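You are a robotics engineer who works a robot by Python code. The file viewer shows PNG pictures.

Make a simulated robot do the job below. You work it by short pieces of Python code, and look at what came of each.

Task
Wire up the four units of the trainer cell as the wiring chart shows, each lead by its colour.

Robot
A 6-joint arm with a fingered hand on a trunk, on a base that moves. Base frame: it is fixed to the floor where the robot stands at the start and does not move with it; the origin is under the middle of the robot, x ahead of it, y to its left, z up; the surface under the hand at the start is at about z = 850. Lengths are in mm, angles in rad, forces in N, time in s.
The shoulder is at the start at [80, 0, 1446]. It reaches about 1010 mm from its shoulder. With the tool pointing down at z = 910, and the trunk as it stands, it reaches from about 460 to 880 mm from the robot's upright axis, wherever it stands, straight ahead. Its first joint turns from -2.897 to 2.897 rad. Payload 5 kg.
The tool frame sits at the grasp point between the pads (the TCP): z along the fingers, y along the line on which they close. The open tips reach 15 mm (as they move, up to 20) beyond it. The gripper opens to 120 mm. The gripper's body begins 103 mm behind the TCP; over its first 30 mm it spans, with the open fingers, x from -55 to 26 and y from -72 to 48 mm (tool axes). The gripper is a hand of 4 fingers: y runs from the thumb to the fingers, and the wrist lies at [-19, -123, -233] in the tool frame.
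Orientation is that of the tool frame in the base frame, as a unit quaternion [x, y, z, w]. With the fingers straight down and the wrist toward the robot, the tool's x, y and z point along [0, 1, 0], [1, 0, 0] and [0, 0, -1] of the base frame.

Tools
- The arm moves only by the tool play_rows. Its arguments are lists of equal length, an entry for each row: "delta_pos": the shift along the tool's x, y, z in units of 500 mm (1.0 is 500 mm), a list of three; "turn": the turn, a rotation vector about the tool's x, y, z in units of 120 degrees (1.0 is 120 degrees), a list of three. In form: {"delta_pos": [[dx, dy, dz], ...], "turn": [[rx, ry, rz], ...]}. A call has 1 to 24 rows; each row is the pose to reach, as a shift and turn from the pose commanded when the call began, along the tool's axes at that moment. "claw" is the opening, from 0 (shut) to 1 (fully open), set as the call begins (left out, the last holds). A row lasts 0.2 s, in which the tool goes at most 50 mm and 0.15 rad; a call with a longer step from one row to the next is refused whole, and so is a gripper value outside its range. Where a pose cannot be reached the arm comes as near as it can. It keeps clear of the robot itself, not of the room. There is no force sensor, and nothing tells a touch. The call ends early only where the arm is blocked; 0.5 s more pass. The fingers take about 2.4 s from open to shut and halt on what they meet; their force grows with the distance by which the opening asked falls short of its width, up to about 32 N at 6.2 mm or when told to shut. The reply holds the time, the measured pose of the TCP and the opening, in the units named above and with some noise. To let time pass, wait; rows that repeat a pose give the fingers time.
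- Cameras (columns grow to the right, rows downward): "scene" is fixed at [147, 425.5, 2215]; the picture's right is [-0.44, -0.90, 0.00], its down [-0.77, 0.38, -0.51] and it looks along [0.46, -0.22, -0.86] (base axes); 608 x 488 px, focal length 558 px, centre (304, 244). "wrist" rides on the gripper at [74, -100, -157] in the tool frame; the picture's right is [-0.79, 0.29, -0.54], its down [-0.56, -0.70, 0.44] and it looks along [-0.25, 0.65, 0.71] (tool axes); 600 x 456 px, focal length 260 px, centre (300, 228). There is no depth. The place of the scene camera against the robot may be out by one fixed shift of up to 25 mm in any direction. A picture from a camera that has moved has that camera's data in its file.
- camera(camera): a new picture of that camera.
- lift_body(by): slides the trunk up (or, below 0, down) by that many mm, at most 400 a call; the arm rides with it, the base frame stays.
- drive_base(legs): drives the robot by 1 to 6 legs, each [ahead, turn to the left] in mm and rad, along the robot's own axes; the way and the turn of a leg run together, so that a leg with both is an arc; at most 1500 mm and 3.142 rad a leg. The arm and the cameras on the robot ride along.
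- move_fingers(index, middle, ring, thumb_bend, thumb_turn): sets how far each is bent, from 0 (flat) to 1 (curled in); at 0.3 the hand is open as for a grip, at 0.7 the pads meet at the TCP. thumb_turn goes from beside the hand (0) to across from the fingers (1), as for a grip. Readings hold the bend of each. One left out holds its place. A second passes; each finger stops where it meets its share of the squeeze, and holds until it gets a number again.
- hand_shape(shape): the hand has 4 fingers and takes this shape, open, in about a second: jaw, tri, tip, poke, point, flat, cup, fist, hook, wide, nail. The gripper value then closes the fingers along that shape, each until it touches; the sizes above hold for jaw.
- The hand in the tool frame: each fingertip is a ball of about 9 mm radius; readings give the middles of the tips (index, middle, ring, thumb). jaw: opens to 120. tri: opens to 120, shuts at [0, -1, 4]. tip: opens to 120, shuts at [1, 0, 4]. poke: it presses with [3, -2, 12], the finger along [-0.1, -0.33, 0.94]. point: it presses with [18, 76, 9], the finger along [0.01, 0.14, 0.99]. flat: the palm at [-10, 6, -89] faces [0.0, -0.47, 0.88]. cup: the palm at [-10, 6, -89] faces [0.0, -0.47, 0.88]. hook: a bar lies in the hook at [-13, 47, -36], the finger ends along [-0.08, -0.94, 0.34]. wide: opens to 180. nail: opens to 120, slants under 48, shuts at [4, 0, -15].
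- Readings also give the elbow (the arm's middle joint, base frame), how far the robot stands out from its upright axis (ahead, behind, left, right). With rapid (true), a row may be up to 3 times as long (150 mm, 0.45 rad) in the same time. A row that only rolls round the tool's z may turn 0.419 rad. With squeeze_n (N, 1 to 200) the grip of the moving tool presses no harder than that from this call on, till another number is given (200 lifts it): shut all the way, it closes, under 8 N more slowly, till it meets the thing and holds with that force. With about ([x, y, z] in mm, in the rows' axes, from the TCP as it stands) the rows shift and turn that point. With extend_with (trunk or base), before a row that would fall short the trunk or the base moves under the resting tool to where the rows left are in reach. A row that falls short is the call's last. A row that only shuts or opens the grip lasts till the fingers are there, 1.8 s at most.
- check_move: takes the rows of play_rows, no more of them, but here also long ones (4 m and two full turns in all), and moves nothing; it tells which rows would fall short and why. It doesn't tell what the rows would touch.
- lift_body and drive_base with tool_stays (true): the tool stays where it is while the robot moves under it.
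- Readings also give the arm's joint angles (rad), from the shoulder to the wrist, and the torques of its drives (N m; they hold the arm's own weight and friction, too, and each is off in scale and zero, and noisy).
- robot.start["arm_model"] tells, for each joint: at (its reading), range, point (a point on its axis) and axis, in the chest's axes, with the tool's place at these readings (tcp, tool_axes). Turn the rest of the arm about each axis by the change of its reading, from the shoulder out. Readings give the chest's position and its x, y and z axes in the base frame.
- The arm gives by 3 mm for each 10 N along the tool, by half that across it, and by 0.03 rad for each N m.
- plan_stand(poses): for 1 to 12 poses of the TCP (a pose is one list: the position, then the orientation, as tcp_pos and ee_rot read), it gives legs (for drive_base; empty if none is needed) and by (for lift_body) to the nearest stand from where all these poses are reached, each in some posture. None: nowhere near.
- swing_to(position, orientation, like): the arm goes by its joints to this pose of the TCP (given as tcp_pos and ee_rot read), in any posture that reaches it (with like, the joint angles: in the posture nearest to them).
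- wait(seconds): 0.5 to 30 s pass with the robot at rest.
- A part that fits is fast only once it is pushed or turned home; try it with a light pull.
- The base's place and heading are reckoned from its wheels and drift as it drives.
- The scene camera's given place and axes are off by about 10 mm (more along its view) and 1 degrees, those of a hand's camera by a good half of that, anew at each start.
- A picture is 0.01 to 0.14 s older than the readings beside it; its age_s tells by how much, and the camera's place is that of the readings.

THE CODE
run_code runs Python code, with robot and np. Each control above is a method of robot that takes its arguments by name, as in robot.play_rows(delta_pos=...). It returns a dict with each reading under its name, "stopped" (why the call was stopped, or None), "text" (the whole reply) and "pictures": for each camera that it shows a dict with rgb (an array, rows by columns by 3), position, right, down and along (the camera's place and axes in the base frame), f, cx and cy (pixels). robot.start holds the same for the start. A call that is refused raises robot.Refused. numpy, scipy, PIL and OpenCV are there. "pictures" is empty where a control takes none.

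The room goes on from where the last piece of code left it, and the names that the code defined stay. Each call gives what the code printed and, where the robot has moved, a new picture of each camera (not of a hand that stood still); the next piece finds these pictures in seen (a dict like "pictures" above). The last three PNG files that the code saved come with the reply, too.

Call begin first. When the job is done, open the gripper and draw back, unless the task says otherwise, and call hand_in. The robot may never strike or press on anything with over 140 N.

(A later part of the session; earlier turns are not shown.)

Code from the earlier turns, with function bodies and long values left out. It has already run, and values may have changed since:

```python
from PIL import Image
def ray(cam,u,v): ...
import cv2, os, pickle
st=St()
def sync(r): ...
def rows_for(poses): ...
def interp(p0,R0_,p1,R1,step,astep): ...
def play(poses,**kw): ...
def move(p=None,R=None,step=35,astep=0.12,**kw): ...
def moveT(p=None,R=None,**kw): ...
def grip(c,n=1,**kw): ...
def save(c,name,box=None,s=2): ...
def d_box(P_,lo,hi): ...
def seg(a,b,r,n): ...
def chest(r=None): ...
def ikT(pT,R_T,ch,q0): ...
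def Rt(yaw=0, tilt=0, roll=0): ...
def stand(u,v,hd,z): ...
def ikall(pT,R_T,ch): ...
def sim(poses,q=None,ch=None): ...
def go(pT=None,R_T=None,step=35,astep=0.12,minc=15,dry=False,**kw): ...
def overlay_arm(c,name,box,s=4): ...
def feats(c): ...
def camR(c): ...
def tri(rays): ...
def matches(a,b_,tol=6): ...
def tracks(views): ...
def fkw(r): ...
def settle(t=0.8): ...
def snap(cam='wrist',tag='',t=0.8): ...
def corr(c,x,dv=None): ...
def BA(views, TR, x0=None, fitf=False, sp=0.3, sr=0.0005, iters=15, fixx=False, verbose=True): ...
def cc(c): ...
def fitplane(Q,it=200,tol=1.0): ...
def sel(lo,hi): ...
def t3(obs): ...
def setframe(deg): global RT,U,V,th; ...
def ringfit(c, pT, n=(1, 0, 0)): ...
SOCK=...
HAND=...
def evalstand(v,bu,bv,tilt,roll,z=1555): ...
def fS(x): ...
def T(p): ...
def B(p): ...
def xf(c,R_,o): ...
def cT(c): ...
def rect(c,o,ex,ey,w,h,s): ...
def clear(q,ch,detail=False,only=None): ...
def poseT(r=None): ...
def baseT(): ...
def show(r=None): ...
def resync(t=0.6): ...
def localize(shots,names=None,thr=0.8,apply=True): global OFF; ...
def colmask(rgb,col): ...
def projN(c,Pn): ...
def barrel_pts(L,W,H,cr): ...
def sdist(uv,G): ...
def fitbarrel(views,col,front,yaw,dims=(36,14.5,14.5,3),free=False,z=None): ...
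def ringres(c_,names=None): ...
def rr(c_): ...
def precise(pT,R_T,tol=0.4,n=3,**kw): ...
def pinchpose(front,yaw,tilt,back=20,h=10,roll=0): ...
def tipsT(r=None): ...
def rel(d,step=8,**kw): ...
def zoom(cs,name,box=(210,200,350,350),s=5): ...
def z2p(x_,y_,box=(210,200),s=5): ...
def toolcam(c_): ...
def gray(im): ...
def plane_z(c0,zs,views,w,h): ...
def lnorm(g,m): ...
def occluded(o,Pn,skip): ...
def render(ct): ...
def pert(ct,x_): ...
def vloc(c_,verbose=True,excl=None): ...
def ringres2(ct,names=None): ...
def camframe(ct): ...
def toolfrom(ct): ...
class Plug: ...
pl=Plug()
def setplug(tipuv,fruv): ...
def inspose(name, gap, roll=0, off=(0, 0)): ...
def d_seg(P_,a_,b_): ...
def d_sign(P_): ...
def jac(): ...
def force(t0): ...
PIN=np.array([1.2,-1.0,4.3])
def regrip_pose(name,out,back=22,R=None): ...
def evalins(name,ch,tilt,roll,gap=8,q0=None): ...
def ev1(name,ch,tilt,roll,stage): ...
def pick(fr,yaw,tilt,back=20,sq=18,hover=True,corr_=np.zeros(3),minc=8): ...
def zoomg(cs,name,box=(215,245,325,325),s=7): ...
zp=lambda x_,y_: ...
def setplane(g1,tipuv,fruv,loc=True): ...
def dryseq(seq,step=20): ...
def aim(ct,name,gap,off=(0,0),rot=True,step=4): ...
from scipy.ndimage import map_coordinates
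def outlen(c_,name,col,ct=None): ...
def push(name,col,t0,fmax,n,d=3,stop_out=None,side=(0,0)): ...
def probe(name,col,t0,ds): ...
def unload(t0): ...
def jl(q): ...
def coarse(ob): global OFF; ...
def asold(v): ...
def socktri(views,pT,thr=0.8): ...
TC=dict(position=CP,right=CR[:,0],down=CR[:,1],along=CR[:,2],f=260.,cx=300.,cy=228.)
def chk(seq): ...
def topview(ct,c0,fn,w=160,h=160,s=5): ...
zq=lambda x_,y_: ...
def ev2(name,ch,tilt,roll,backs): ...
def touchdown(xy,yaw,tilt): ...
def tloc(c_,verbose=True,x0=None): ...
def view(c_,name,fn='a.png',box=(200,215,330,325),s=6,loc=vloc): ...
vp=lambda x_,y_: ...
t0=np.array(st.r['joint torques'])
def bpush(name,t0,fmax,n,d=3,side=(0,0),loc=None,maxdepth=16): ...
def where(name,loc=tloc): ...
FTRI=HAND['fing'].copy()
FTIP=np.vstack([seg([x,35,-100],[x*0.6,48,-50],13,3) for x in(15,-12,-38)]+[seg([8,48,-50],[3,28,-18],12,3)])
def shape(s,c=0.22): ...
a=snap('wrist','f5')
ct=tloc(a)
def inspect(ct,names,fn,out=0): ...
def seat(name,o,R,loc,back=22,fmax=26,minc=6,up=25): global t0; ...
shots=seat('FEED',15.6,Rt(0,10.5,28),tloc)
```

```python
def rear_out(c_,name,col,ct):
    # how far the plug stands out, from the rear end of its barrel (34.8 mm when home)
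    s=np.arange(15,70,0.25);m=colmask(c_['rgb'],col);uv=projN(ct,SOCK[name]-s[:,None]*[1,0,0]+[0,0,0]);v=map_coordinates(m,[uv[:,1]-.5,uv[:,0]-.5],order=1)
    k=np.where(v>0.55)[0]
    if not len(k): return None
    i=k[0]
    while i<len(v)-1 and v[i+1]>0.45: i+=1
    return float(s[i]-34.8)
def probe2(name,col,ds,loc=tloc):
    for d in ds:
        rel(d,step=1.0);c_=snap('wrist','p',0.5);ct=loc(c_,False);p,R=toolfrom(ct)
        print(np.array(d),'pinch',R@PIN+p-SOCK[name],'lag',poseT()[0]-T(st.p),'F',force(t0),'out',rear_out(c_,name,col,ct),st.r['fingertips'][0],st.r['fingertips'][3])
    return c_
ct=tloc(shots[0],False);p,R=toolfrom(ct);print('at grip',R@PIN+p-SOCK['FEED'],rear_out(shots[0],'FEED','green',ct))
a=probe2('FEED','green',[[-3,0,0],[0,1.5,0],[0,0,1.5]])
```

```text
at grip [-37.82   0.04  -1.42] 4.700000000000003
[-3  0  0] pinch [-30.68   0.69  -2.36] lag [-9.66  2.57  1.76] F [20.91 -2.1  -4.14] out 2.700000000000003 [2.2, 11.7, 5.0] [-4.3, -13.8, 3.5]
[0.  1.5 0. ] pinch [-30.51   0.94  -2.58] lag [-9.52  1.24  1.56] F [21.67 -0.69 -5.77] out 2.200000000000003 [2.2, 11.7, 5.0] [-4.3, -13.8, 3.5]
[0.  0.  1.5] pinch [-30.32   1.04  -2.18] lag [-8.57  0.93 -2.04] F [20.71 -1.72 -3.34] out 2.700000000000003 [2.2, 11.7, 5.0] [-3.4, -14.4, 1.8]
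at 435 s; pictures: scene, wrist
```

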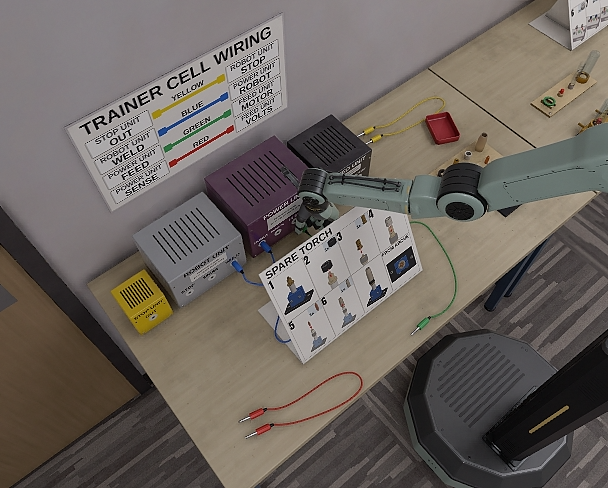

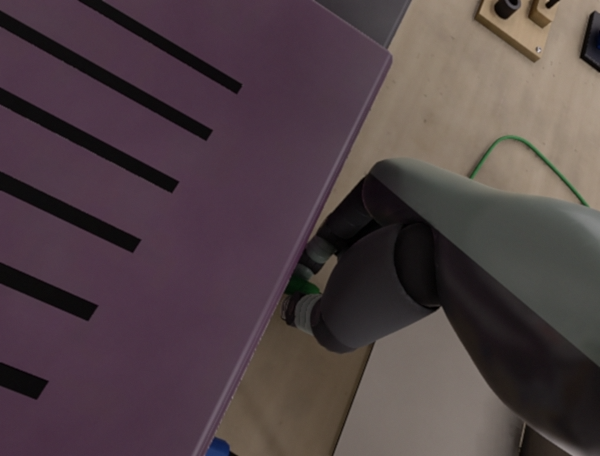

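```python
a=probe2('FEED','green',[[0,0,1.5],[0,0,1.5]])
zoomg([a],'a.png',(235,235,335,325),6)
```

```text
[0.  0.  1.5] pinch [-30.29   0.92  -1.47] lag [-7.75  0.45 -1.44] F [19.23 -2.17  0.2 ] out 2.700000000000003 [2.2, 11.7, 5.0] [-3.1, -14.3, 2.3]
[0.  0.  1.5] pinch [-30.27   0.92  -1.22] lag [-7.75  0.45 -2.64] F [19.74 -2.38 -0.16] out 2.450000000000003 [2.2, 11.7, 5.0] [-3.1, -14.3, 2.3]
at 437 s; pictures: scene, wrist, a.png
```

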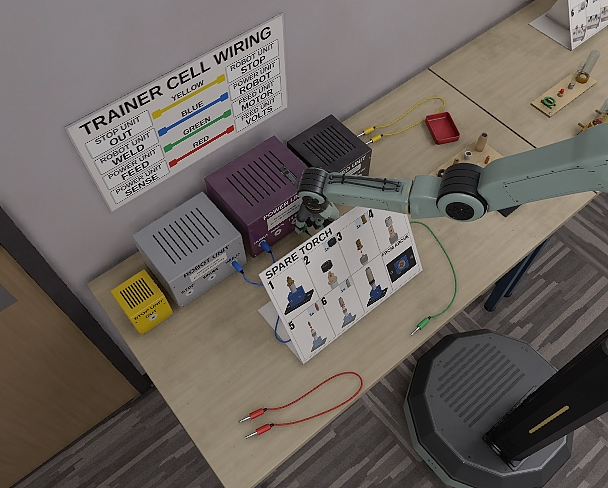

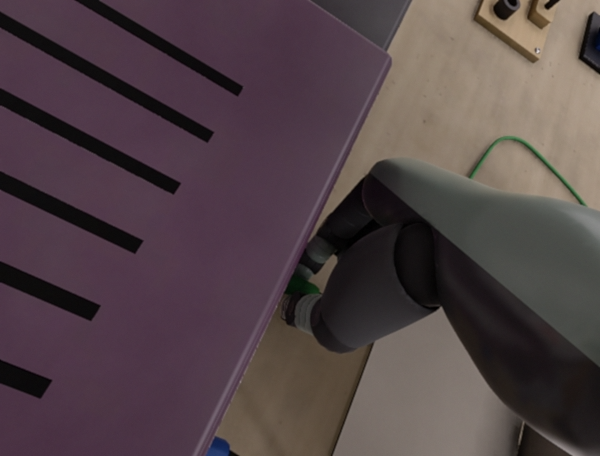

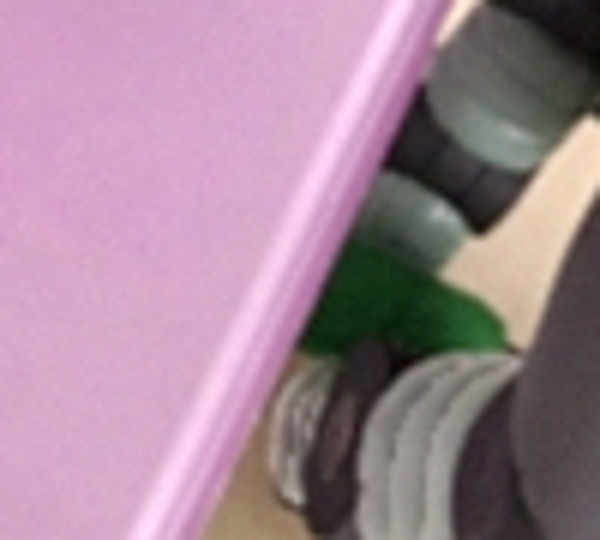

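```python
a=probe2('FEED','green',[[0,1.5,0],[0,1.5,0.3],[0,1.2,0.3]])
zoomg([a],'a.png',(235,235,335,325),6)
```

```text
[0.  1.5 0. ] pinch [-30.14   1.29  -1.01] lag [-7.67 -0.66 -2.44] F [18.38  0.23  0.  ] out 3.450000000000003 [2.2, 11.7, 5.0] [-1.4, -13.2, 1.8]
[0.  1.5 0.3] pinch [-29.73   1.96  -0.92] lag [-7.3   0.01 -2.84] F [16.96  2.6   0.59] out 3.200000000000003 [2.3, 12.9, 5.6] [-2.4, -13.1, 2.0]
[0.  1.2 0.3] pinch [-29.28   2.62  -0.49] lag [-6.18 -2.15 -3.34] F [16.92  2.92  1.69] out 3.950000000000003 [2.3, 12.9, 5.6] [-2.4, -13.1, 2.0]
at 440 s; pictures: scene, wrist, a.png
```

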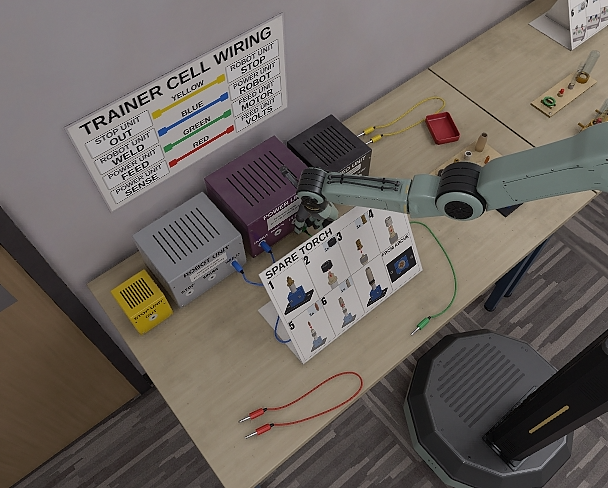

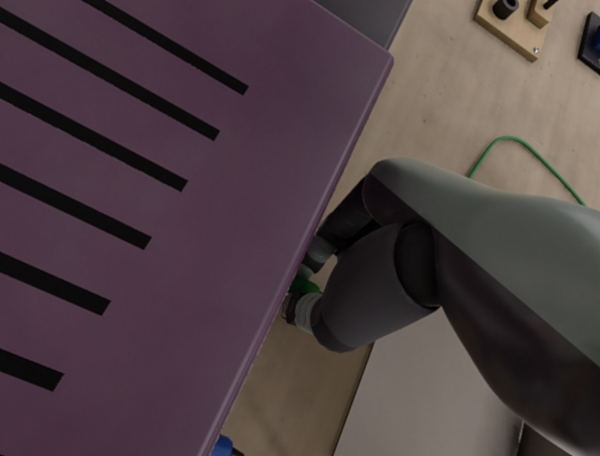

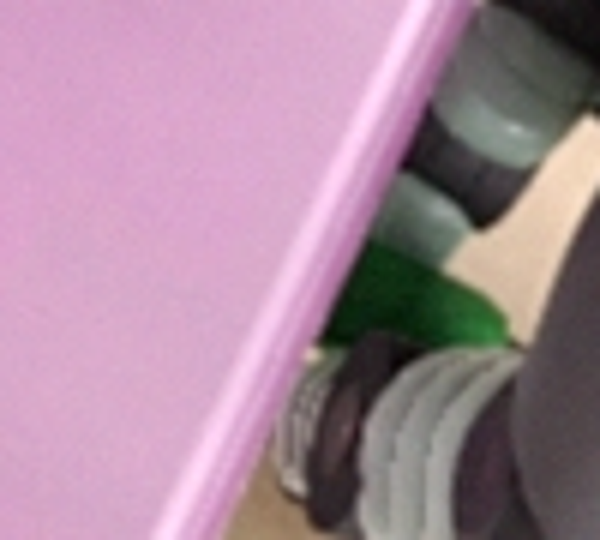

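```python
for k in range(6):
    a=probe2('FEED','green',[[2.5,0,0]])
    p,R=toolfrom(tloc(a,False))
    if force(t0)[0]>26 or (R@PIN+p-SOCK['FEED'])[0]>-17.5: break
zoomg([a],'a.png',(235,235,335,325),6);print(clear(np.array(st.r['joint angles']),chest(),1))
```

```text
[2.5 0.  0. ] pinch [-26.13   3.08  -0.38] lag [-5.41 -1.73 -2.64] F [14.46  4.43  1.57] out 1.2000000000000028 [2.3, 12.9, 5.6] [-2.4, -13.1, 2.0]
[2.5 0.  0. ] pinch [-24.81   3.08  -0.4 ] lag [-7.41 -2.25 -3.04] F [15.77  3.8   2.99] out -0.29999999999999716 [2.3, 12.9, 5.6] [-2.4, -13.1, 2.0]
[2.5 0.  0. ] pinch [-22.66   2.92  -0.52] lag [-6.73 -1.72 -2.14] F [15.84  3.85  2.35] out None [2.3, 12.9, 5.6] [-2.4, -13.1, 2.0]
[2.5 0.  0. ] pinch [-19.2    2.68  -0.69] lag [-6.12 -1.06 -2.74] F [13.52  4.93  2.4 ] out None [2.3, 12.9, 5.6] [-2.9, -13.1, 2.1]
[2.5 0.  0. ] pinch [-18.44   2.97  -1.05] lag [-9.74 -1.53 -2.04] F [18.16  4.89  1.06] out None [2.3, 12.9, 5.6] [-2.9, -13.1, 2.1]
[2.5 0.  0. ] pinch [-17.57   3.44  -1.34] lag [-11.63  -1.05  -2.14] F [23.53  3.85 -1.05] out None [2.3, 12.9, 5.6] [-4.1, -11.9, 2.3]
[(5, 'thumb', 'pow'), (7, 'fing', 'pow'), (10, 'palm', 'pow')]
at 448 s; pictures: scene, wrist, a.png
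```

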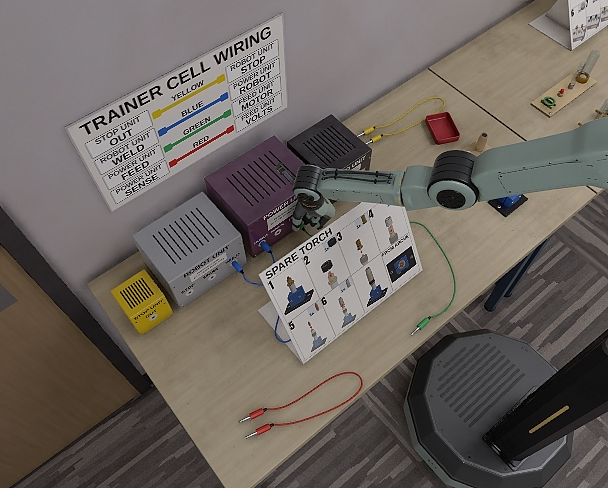

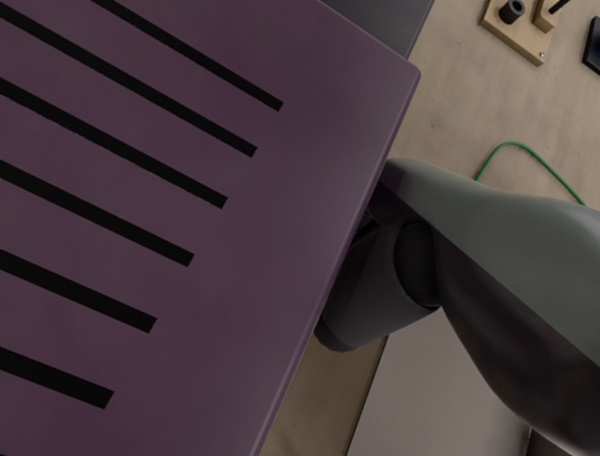

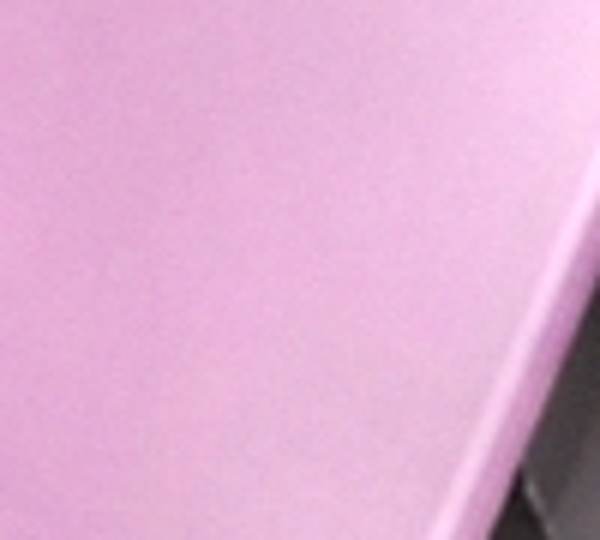

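```python
rel([-4,-1.5,-1],step=3);settle(0.5);unload(t0);grip(0.22,2);resync()
go(poseT()[0]+[-10,0,30],None,step=8,minc=2);go([882,-124,950],Rt(0,10,28),step=8,minc=4);a=snap('wrist','f6');ct=tloc(a)
inspect(ct,['FEED','ROBOT'],'a.png',0.8)
```

```text
tloc planes 2 rms 0.12 dpos [ 0.04 -1.61  1.23] drot [-2.36  0.34  2.14]
at 457 s; pictures: scene, wrist, a.png
```

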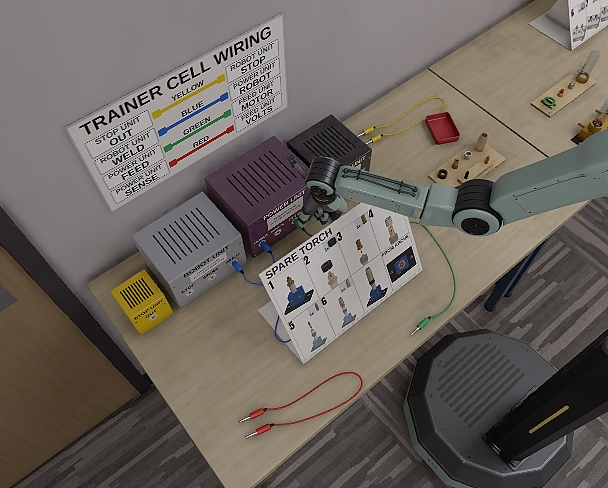

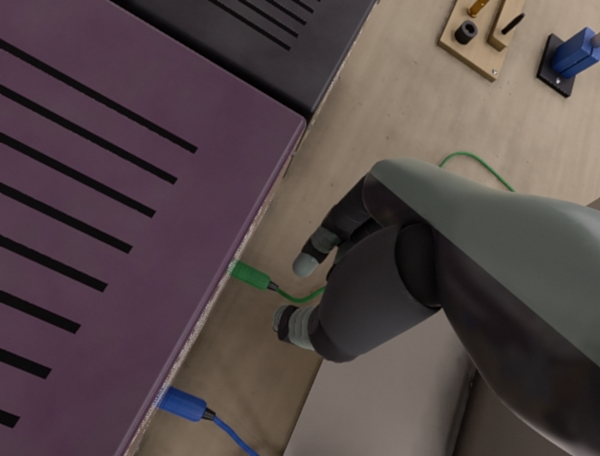

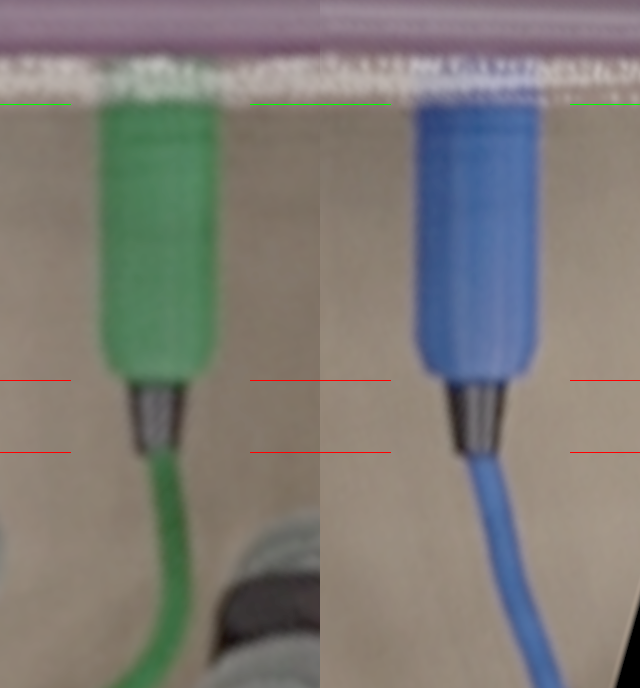

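```python
resync()
go([875,-250,960],Rt(0,6,28),step=20);go([870,-430,970],Rt(0,6,28),step=20);go([850,-460,1050],Rt(70,0,5));resync()
r=robot.drive_base(legs=[[-195,0]]);print(r['stopped']);resync();shape('tri');show()
a=snap('wrist','lo',0.5);localize([a],names=['VOLTS','MOTOR'],thr=0.75)
seq=[([560,-400,1020],Rt(90,0,0)),([505,-290,925],Rt(90,4,0))]
dryseq(seq,35);chk(seq)
for p,R in seq: go(p,R)
a=snap('wrist','gv',1.0);ct=cT(a);tv=topview(ct,[510,-220],'a.png')
```

```text
None
t 470.4 None tcp [ 651.42 -462.29 1050.15] err [-0.3   0.99  0.5 ] rot err mrad [0. 0. 0.] w 26.0 q [ 0.01  0.17  0.    1.91 -0.17 -1.55  0.3 ] base [  46.44 -444.83] 0.1733852261695848 cz 1553.9
loc n 2 ['MOTOR', 'VOLTS'] shift [-1.49 -1.15 -0.02] deg -0.08 rms px 0.02
loc n 2 ['MOTOR', 'VOLTS'] shift [-0.01  0.   -0.  ] deg -0.04 rms px 0.01
[ 560 -400 1020] (125, 'fing', 'sign') 0.0 0.08 [-0.08 -0.13  0.    2.14 -0.05 -1.36  0.07]
[ 505 -290  925] (80, 'fing', 'table') 0.0 0.1 [-0.43 -0.25  0.    1.95 -0.23 -1.1   0.5 ]
every row is in reach
fingertips at the last pose, as now bent (base frame): [[557.0, -166.0, 921.0], [562.0, -188.0, 920.0], [538.0, -221.0, 987.0], [515.0, -187.0, 922.0]]
at 475 s; pictures: scene, wrist, a.png
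```

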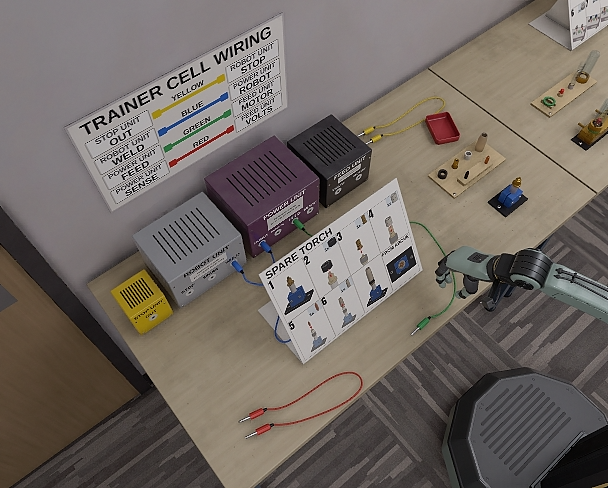

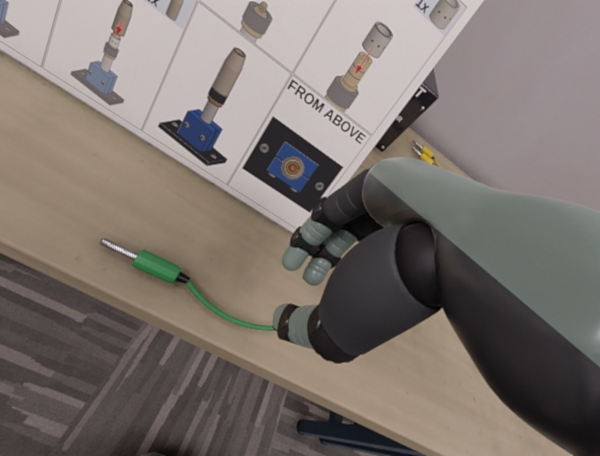

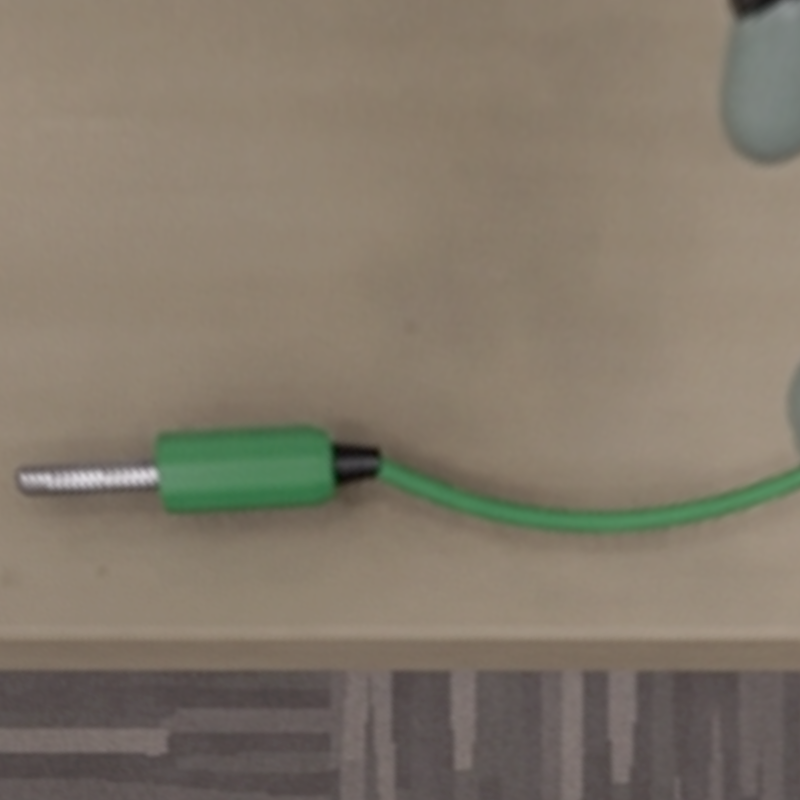

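```python
DIMS=(34.3,14.7,14.2,5.3)
fr,yaw,_=fitbarrel([ct],'green',[495,-172,856.3],93,dims=DIMS,z=856.3);print(fr,yaw)
resync();g0,g1,g2=pick(fr[:2],yaw,3,back=16,sq=20)
print(st.r['fingertips'])
zoomg([g1,g2],'a.png',(215,225,325,325))
```

```text
[ 495.18 -172.68  856.3 ] 93.11899725706775
down [ 1.68 -0.82 -0.76] F [ 0.59  1.19 -5.49]
9.3 [11.1, 11.6, 4.6] [-0.3, -16.1, 3.6]
8.9 [10.8, 11.6, 4.0] [-0.3, -16.1, 3.6]
[[10.8, 11.6, 4.0], [-11.6, 12.2, 4.0], [-33.3, -5.0, -78.0], [-0.3, -16.1, 3.6]]
at 489 s; pictures: scene, wrist, a.png
```

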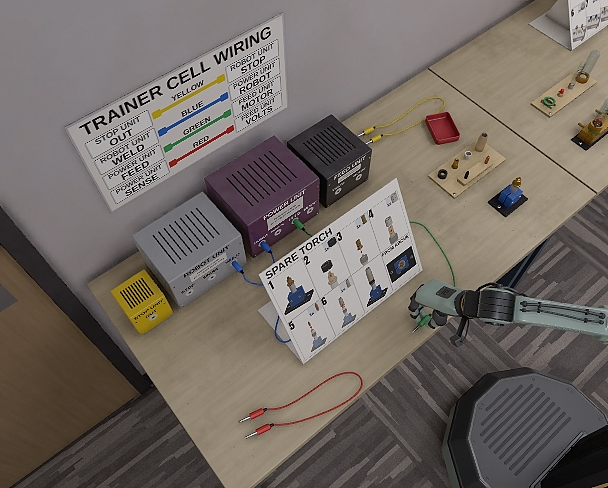

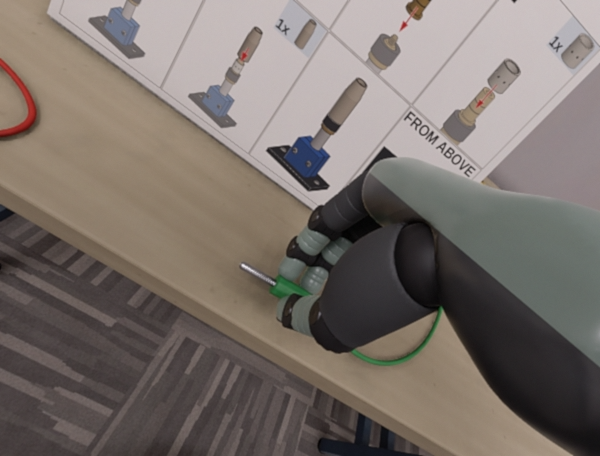

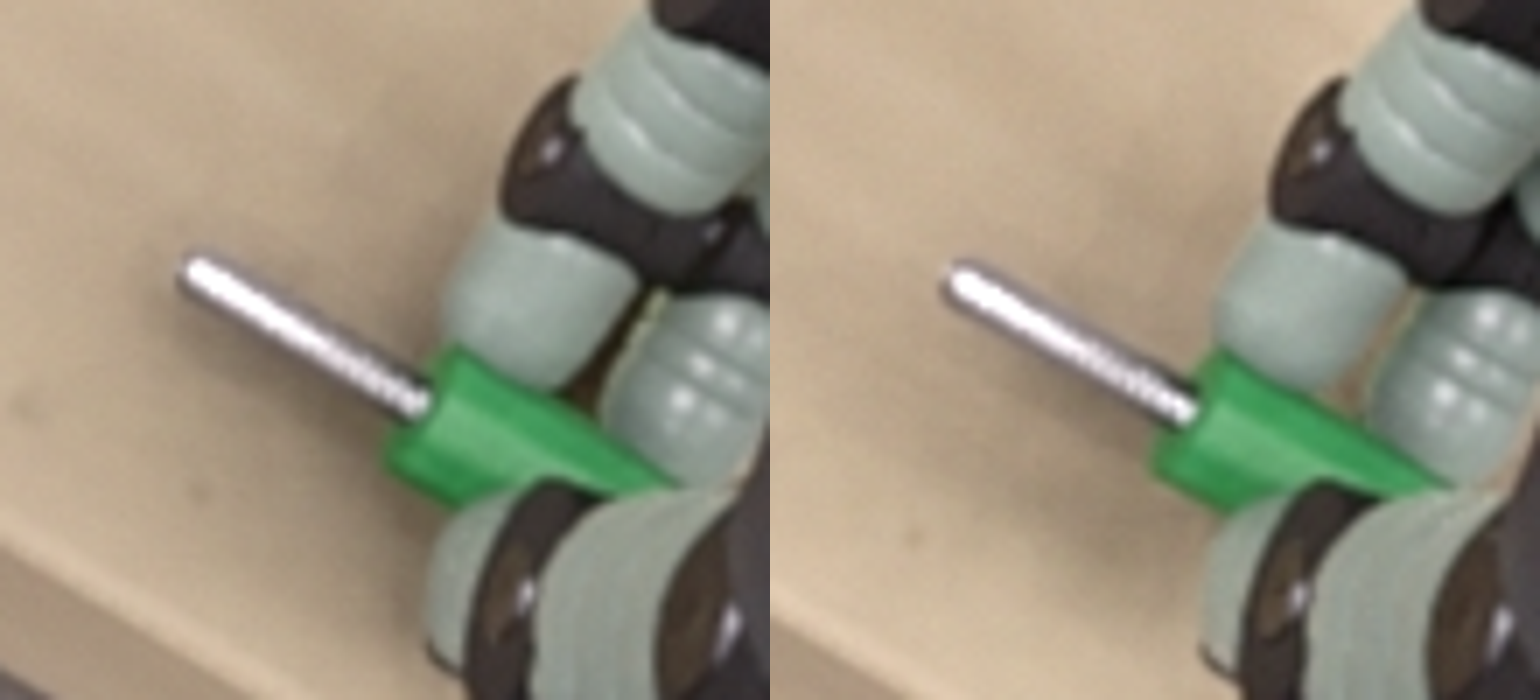

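```python
def upd(tipuv,fruv):
    for k,uv in(('tip',tipuv),('fr',fruv)):
        o,d=ray(TC,*uv);setattr(pl,k,o+d*((getattr(pl,k)-o)@d))
    pl.ax=(pl.tip-pl.fr)/np.linalg.norm(pl.tip-pl.fr);print('in hand: tip',pl.tip,'front',pl.fr,'len',np.linalg.norm(pl.tip-pl.fr).round(1),'axis',pl.ax)
setplane(g1,zq(175,263),zq(418,407),loc=False);upd(zq(169,273),zq(416,411))
resync()
seq=[([530,-250,930],Rt(92,3,0)),([570,-380,980],Rt(85,3,0)),([660,-440,970],Rt(60,3,10))]
dryseq(seq);chk(seq)
for p,R in seq: go(p,R,step=25)
resync();r=robot.drive_base(legs=[[170,0]]);print(r['stopped']);resync()
go([810,-420,965],Rt(55,3,15),step=20)
a=snap('wrist','lo',1.0);localize([a],names=['VOLTS','MOTOR'],thr=0.75);show();ct=vloc(a)
zoomg([g2,a],'a.png',(215,225,325,325))
```

```text
in hand: tip [48.06 -2.57 10.62] front [18.18 -2.77  9.  ] len 29.9 axis [1.   0.01 0.05]
in hand: tip [48.01 -3.59 11.18] front [18.14 -3.18  9.22] len 29.9 axis [ 1.   -0.01  0.07]
[ 530 -250  930] (45, 'fing', 'table') 0.0 0.05 [-0.51 -0.14  0.    1.88 -0.27 -1.14  0.53]
[ 570 -380  980] (73, 'fing', 'sign') 0.0 0.05 [-0.13 -0.13  0.    2.02 -0.1  -1.24  0.24]
[ 660 -440  970] (82, 'fing', 'wood') 0.0 0.07 [-0.03  0.18  0.    1.69 -0.21 -1.44  0.57]
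every row is in reach
fingertips at the last pose, as now bent (base frame): [[735.0, -290.0, 964.0], [728.0, -311.0, 963.0], [718.0, -335.0, 1046.0], [706.0, -292.0, 970.0]]
None
loc n 2 ['MOTOR', 'VOLTS'] shift [ 1.22  2.12 -0.2 ] deg -0.0 rms px 0.03
loc n 2 ['MOTOR', 'VOLTS'] shift [ 0.05  0.03 -0.11] deg -0.0 rms px 0.02
t 499.7 None tcp [ 809.36 -421.22  965.58] err [1.05 0.62 0.27] rot err mrad [2. 2. 1.] w 8.6 q [-0.07  0.18  0.    1.69 -0.2  -1.54  0.68] base [ 218.17 -445.46] 0.13375434711910603 cz 1554.5
vloc {'feedF': 126, 'feedT': 34} med px 0.14 dpos [-0.15  0.52  0.33] drot [-1.85  0.07 -0.51]
at 500 s; pictures: scene, wrist, a.png
```

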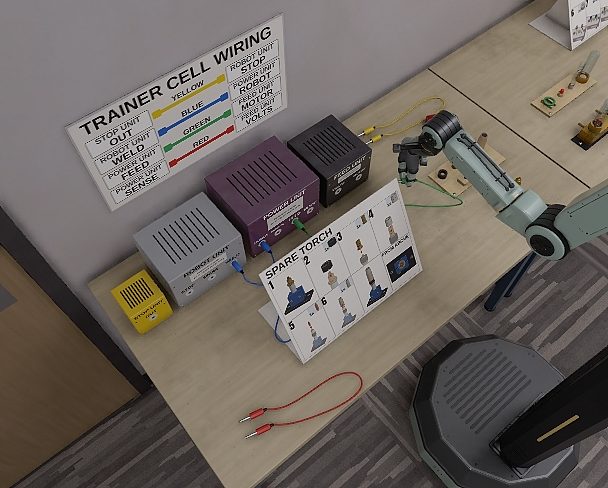

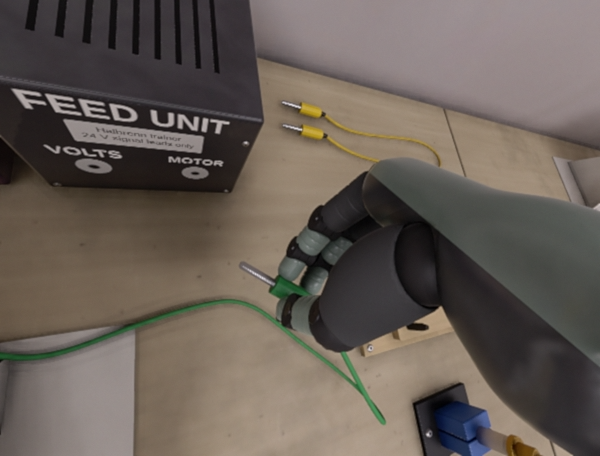

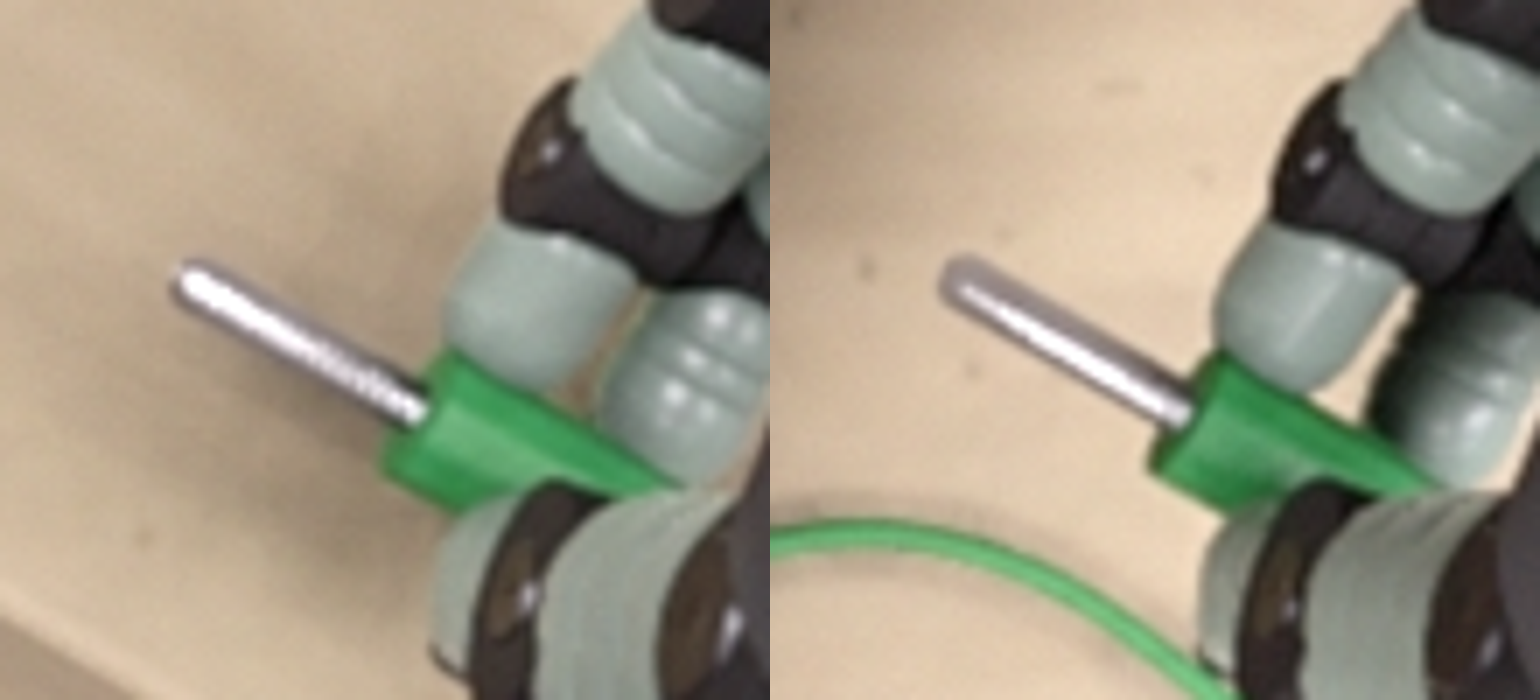

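```python
upd(zq(168,269),zq(414,411));resync()
p_,R_=inspose('MOTOR',14,33)
seq=[([850,-385,950],Rt(15,3,33)),(p_+[0,0,35],R_),(p_,R_),(p_+[30,0,0],R_)]
dryseq(seq)
go(*seq[0],step=15);go(*seq[1],step=15);a=snap('wrist','m0',0.8);ct=tloc(a)
t0=np.array(st.r['joint torques'])
aim(ct,'MOTOR',9,off=(0,0.6),step=6);a=snap('wrist','m1',1.0);show();_=view(a,'MOTOR',loc=tloc)
```

```text
in hand: tip [48.31 -3.32 11.08] front [18.31 -3.25  9.32] len 30.1 axis [ 1.   -0.    0.06]
[ 850 -385  950] (55, 'cam', 'sign') 0.0 0.09 [-0.05  0.38  0.    1.36 -0.06 -1.69  1.39]
[ 871. -363.  937.] (40, 'fing', 'feed') 0.0 0.11 [-0.11  0.42  0.    1.26 -0.08 -1.64  1.71]
[ 871. -363.  902.] (39, 'fing', 'table') 0.0 0.06 [-0.11  0.43  0.    1.14 -0.08 -1.54  1.72]
[ 901. -363.  902.] (10, 'fing', 'feed') 0.0 0.08 [-0.1   0.53  0.    0.99 -0.08 -1.48  1.72]
tloc planes 1 rms 0.14 dpos [ 0.28 -0.59  0.8 ] drot [ 0.57 -0.13  0.48]
aim: shift [  4.63   1.62 -34.2 ] turn deg [ 0.   -0.14  0.18]
t 507.4 None tcp [ 875.6  -363.35  902.48] err [-0.07 -1.96 -0.28] rot err mrad [-3. -2. -4.] w 8.5 q [-0.11  0.44  0.    1.13 -0.08 -1.53  1.72] base [ 218.17 -445.46] 0.13375434711910603 cz 1555.0
tloc planes 1 rms 0.16 dpos [ 0.48 -0.   -0.13] drot [ 0.32 -0.14  0.64]
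tip - socket [-9.02  0.58  0.92] axis deg yaw,pitch [-0.15  0.11] rings
at 507 s; pictures: scene, wrist, a.png
```

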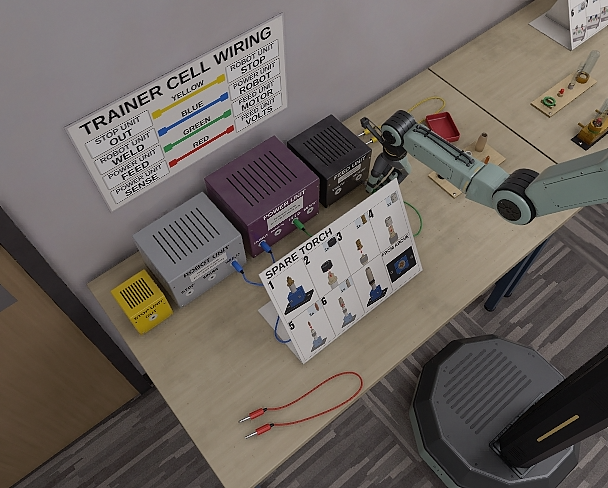

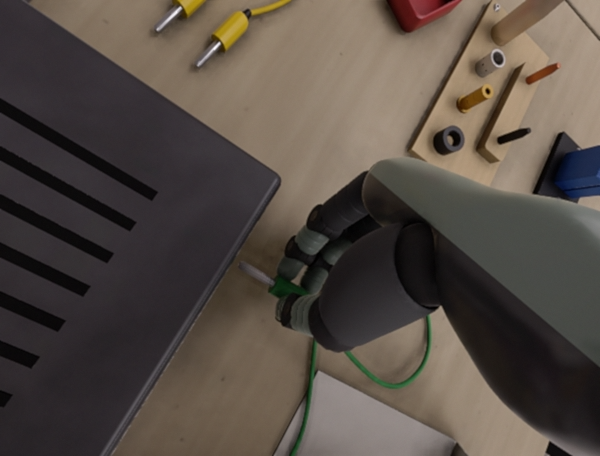

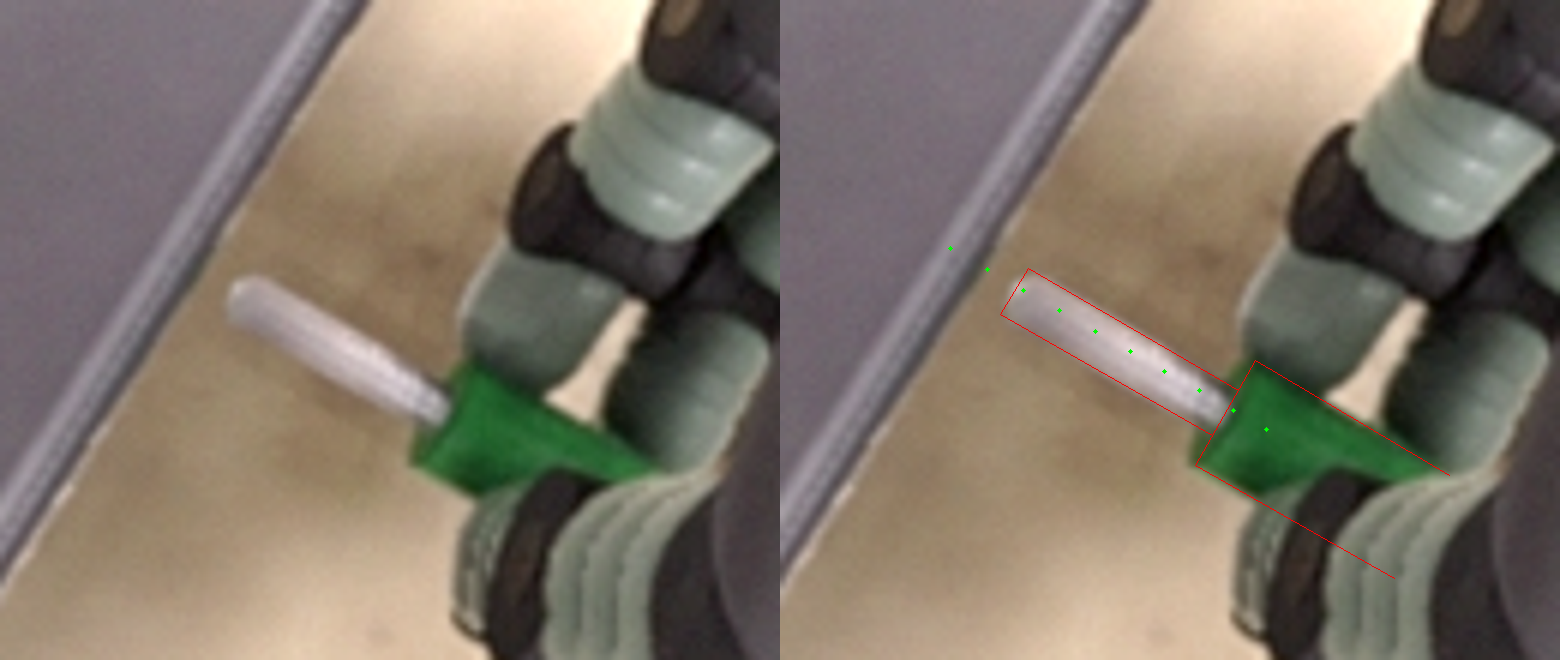

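```python
rel([6,-0.6,0],step=2);tp,a=where('MOTOR')
shots=bpush('MOTOR',t0,6,7,side=(-tp[1]*0.8,(0.9-tp[2])*0.8),loc=tloc,maxdepth=14.5)
```

```text
tip [-2.79  0.29  0.85] F [0.53 0.48 0.32]
tip [-0.22  0.06  0.94] lag [-0.4  -1.25 -0.22] F [ 0.22 -0.51  0.74] q4 1.087 [11.9, 12.1, 4.0] [1.6, -15.7, 3.9]
tip [2.68 0.37 1.36] lag [-0.52 -1.15  1.28] F [ 2.43 -0.18 -0.78] q4 1.073 [12.1, 10.9, 4.1] [1.6, -15.7, 3.9]
tip [5.95 0.24 0.84] lag [ 0.01 -1.4   0.08] F [ 0.81  0.58 -0.79] q4 1.056 [12.1, 10.9, 4.1] [-0.1, -15.9, 4.3]
tip [8.77 0.28 1.05] lag [ 0.   -2.24  0.28] F [ 0.8  -0.28 -0.11] q4 1.042 [12.1, 10.9, 4.1] [-0.1, -15.9, 4.3]
tip [10.52  0.39  1.13] lag [-2.93 -1.44 -0.82] F [ 4.66  1.07 -2.19] q4 1.026 [12.1, 10.9, 4.1] [-0.1, -15.9, 4.3]
tip [11.94  0.16  0.98] lag [-2.86 -0.46  0.38] F [ 7.22  2.29 -1.67] q4 1.012 [10.5, 10.6, 3.2] [-0.8, -15.8, 3.8]
at 517 s; pictures: scene, wrist
```

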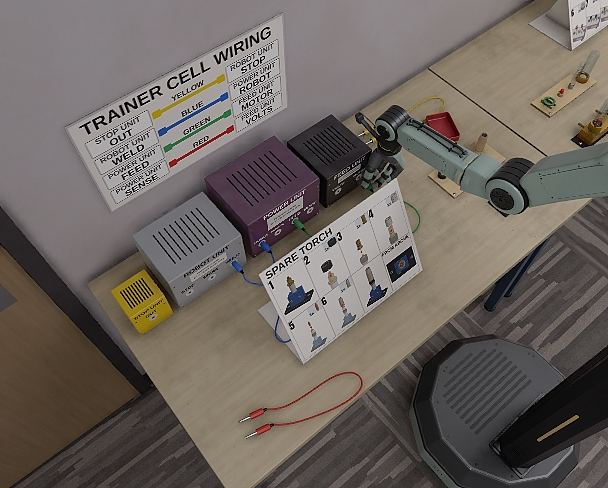

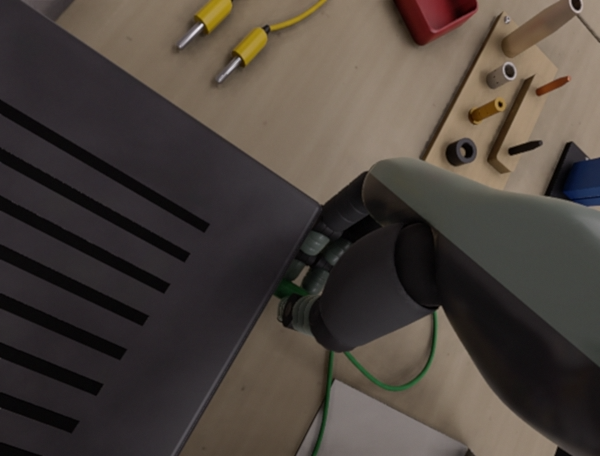

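```python
shots=bpush('MOTOR',t0,11,2,side=(0,1.0),loc=tloc,maxdepth=14.5)
def release_and_look(name,col,R,loc=tloc,du=-20,dz=45):
    unload(t0);grip(0.22,2);resync()
    go(poseT()[0]+[-6,0,30],None,step=8,minc=3);go(poseT()[0]+[du+6,0,dz-30],R,step=8,minc=4);shape('tip');a=snap('wrist','rl');ct=loc(a)
    inspect(ct,[name],'a.png',15.8);print('front',outlen(a,name,col,ct),'rear',rear_out(a,name,col,ct));return a,ct
a,ct=release_and_look('MOTOR','green',Rt(0,15,35))
for tl,rl in((15,35),(20,35),(20,42)): print(tl,rl,ev2('MOTOR',chest(),tl,rl,[(38,0),(14,0)]))
```

```text
tip [13.21 -0.24  1.08] lag [-4.4  -2.72 -0.02] F [12.77  2.14 -3.04] q4 0.998 [10.5, 10.6, 3.2] [-0.6, -15.7, 3.3]
tloc planes 1 rms 0.13 dpos [-0.34  0.15 -0.39] drot [0.43 0.31 0.43]
front 19.5 rear 19.450000000000003
15 35 [(1.21, 55, []), (1.1, 60, [])]
20 35 [(1.27, 40, []), (1.17, 51, [])]
20 42 [(1.27, 66, []), (1.16, 75, [])]
at 529 s; pictures: scene, wrist, a.png
```

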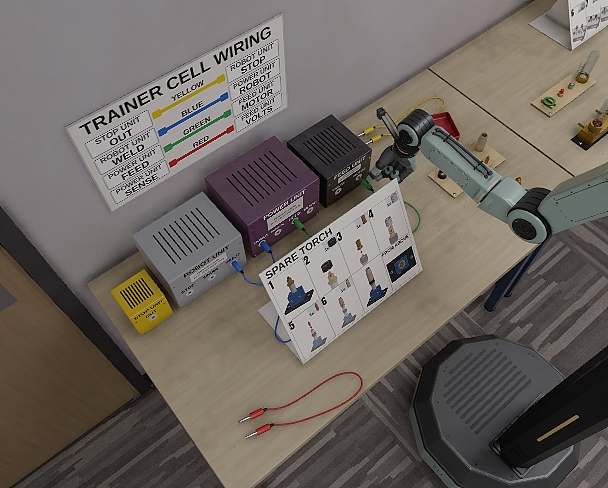

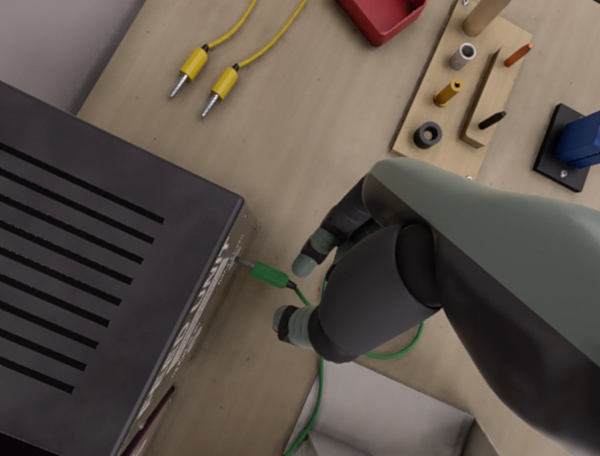

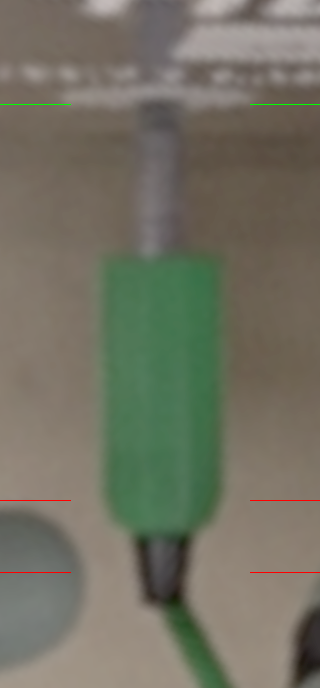

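```python
def seat(name,col,o,R,loc,back=22,fmax=26,minc=6,up=25):
    global t0
    p_,R_=regrip_pose(name,o,back=back,R=R);p_=p_+[0,0,0.5]
    resync();go(p_+R_@[0,0,-up]*1.0,R_,step=8,astep=0.05,minc=minc)
    precise(p_,R_,step=5,astep=0.04,tol=1.0,n=1,minc=minc)
    c_=snap('wrist','p',0);p,Rr=toolfrom(loc(c_));e=p_-p;print('regrip err',e)
    if np.linalg.norm(e[1:])>0.8 and np.linalg.norm(e)<6: rel(e,step=2);settle(0.6)
    t0=np.array(st.r['joint torques'])
    grip(0.0,3,squeeze_n=32);a=snap('wrist','p');print('grip',st.r['grip_width'],st.r['fingertips'][0],st.r['fingertips'][3],'F',force(t0))
    st.u0=poseT()[0][0];st.o=o
    return [a]+seatpush(name,col,fmax)
def seatpush(name,col,fmax=26,n=22):
    shots=[];my=-poseT()[1][:,1];o=st.o
    for k in range(n):
        F=force(t0);s=np.clip((0.22*max(F[0],8)*my-F)[1:]*0.35,-1.2,1.2);du=3 if F[0]<17 else 1.5
        rel([du,*s],step=1.5);shots.append(snap('wrist','p',0.5));F=force(t0);tr=poseT()[0][0]-st.u0;lag=poseT()[0]-T(st.p)
        print('travel',round(tr,1),'of',o,'lag',lag,'F',F,st.r['fingertips'][0],st.r['fingertips'][3])
        if F[0]>fmax or tr>o+4.5 or (tr>o and F[0]>22) or lag[0]<-12: break
    return shots
shots=seat('MOTOR','green',19.3,Rt(0,20,35),tloc)
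zoomg([shots[0],shots[-2],shots[-1]],'a.png',(235,235,335,325),5)
```

```text
tloc planes 1 rms 0.15 dpos [-0.54 -1.05 -0.34] drot [0.17 0.04 0.61]
regrip err [ 0.13 -1.38  0.89]
grip 7.6 [2.0, 11.2, 5.1] [-0.8, -16.6, 3.5] F [0.52 2.05 0.36]
travel 0.7 of 19.3 lag [-3.43  0.07 -2.65] F [ 4.42  1.57 -0.05] [2.0, 11.2, 5.1] [-0.8, -16.6, 3.5]
travel 2.6 of 19.3 lag [-4.5   1.45 -1.72] F [6.   1.78 0.77] [2.0, 11.2, 5.1] [-1.5, -15.6, 2.4]
travel 6.9 of 19.3 lag [-3.22  1.05 -1.  ] F [ 6.37 -0.1  -0.28] [2.0, 11.2, 5.1] [-0.5, -15.7, 3.7]
travel 8.9 of 19.3 lag [-4.18  0.48 -2.46] F [6.32 0.2  2.85] [2.0, 11.2, 5.1] [-0.5, -15.7, 3.7]
travel 10.0 of 19.3 lag [-6.05  0.52 -1.31] F [12.73  0.67 -2.12] [2.0, 11.2, 5.1] [-0.1, -14.6, 3.1]
travel 13.6 of 19.3 lag [-5.49  0.83 -2.91] F [10.    2.31  0.25] [2.0, 12.0, 5.0] [-0.1, -14.6, 3.1]
travel 16.1 of 19.3 lag [-6.03  0.07 -2.66] F [11.17  1.76  0.16] [2.0, 12.0, 5.0] [-0.1, -14.6, 3.1]
travel 19.5 of 19.3 lag [-5.6   0.27 -2.9 ] F [12.66  0.79 -0.22] [2.0, 12.0, 5.0] [-0.1, -14.6, 3.1]
travel 21.1 of 19.3 lag [-7.    0.53 -2.84] F [16.3   0.57  0.14] [2.0, 12.0, 5.0] [-0.1, -14.6, 3.1]
travel 21.4 of 19.3 lag [-9.7   0.15 -3.41] F [17.89  1.6   3.15] [2.0, 12.0, 5.0] [-0.1, -14.6, 3.1]
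travel 20.8 of 19.3 lag [-11.77  -0.71  -4.9 ] F [21.61  4.54 -1.82] [2.0, 12.0, 5.0] [-1.2, -15.2, 1.8]
travel 21.1 of 19.3 lag [-12.95  -0.45  -6.  ] F [22.03  2.56  0.47] [2.0, 12.0, 5.0] [-2.3, -14.7, 2.4]
at 553 s; pictures: scene, wrist, a.png
```

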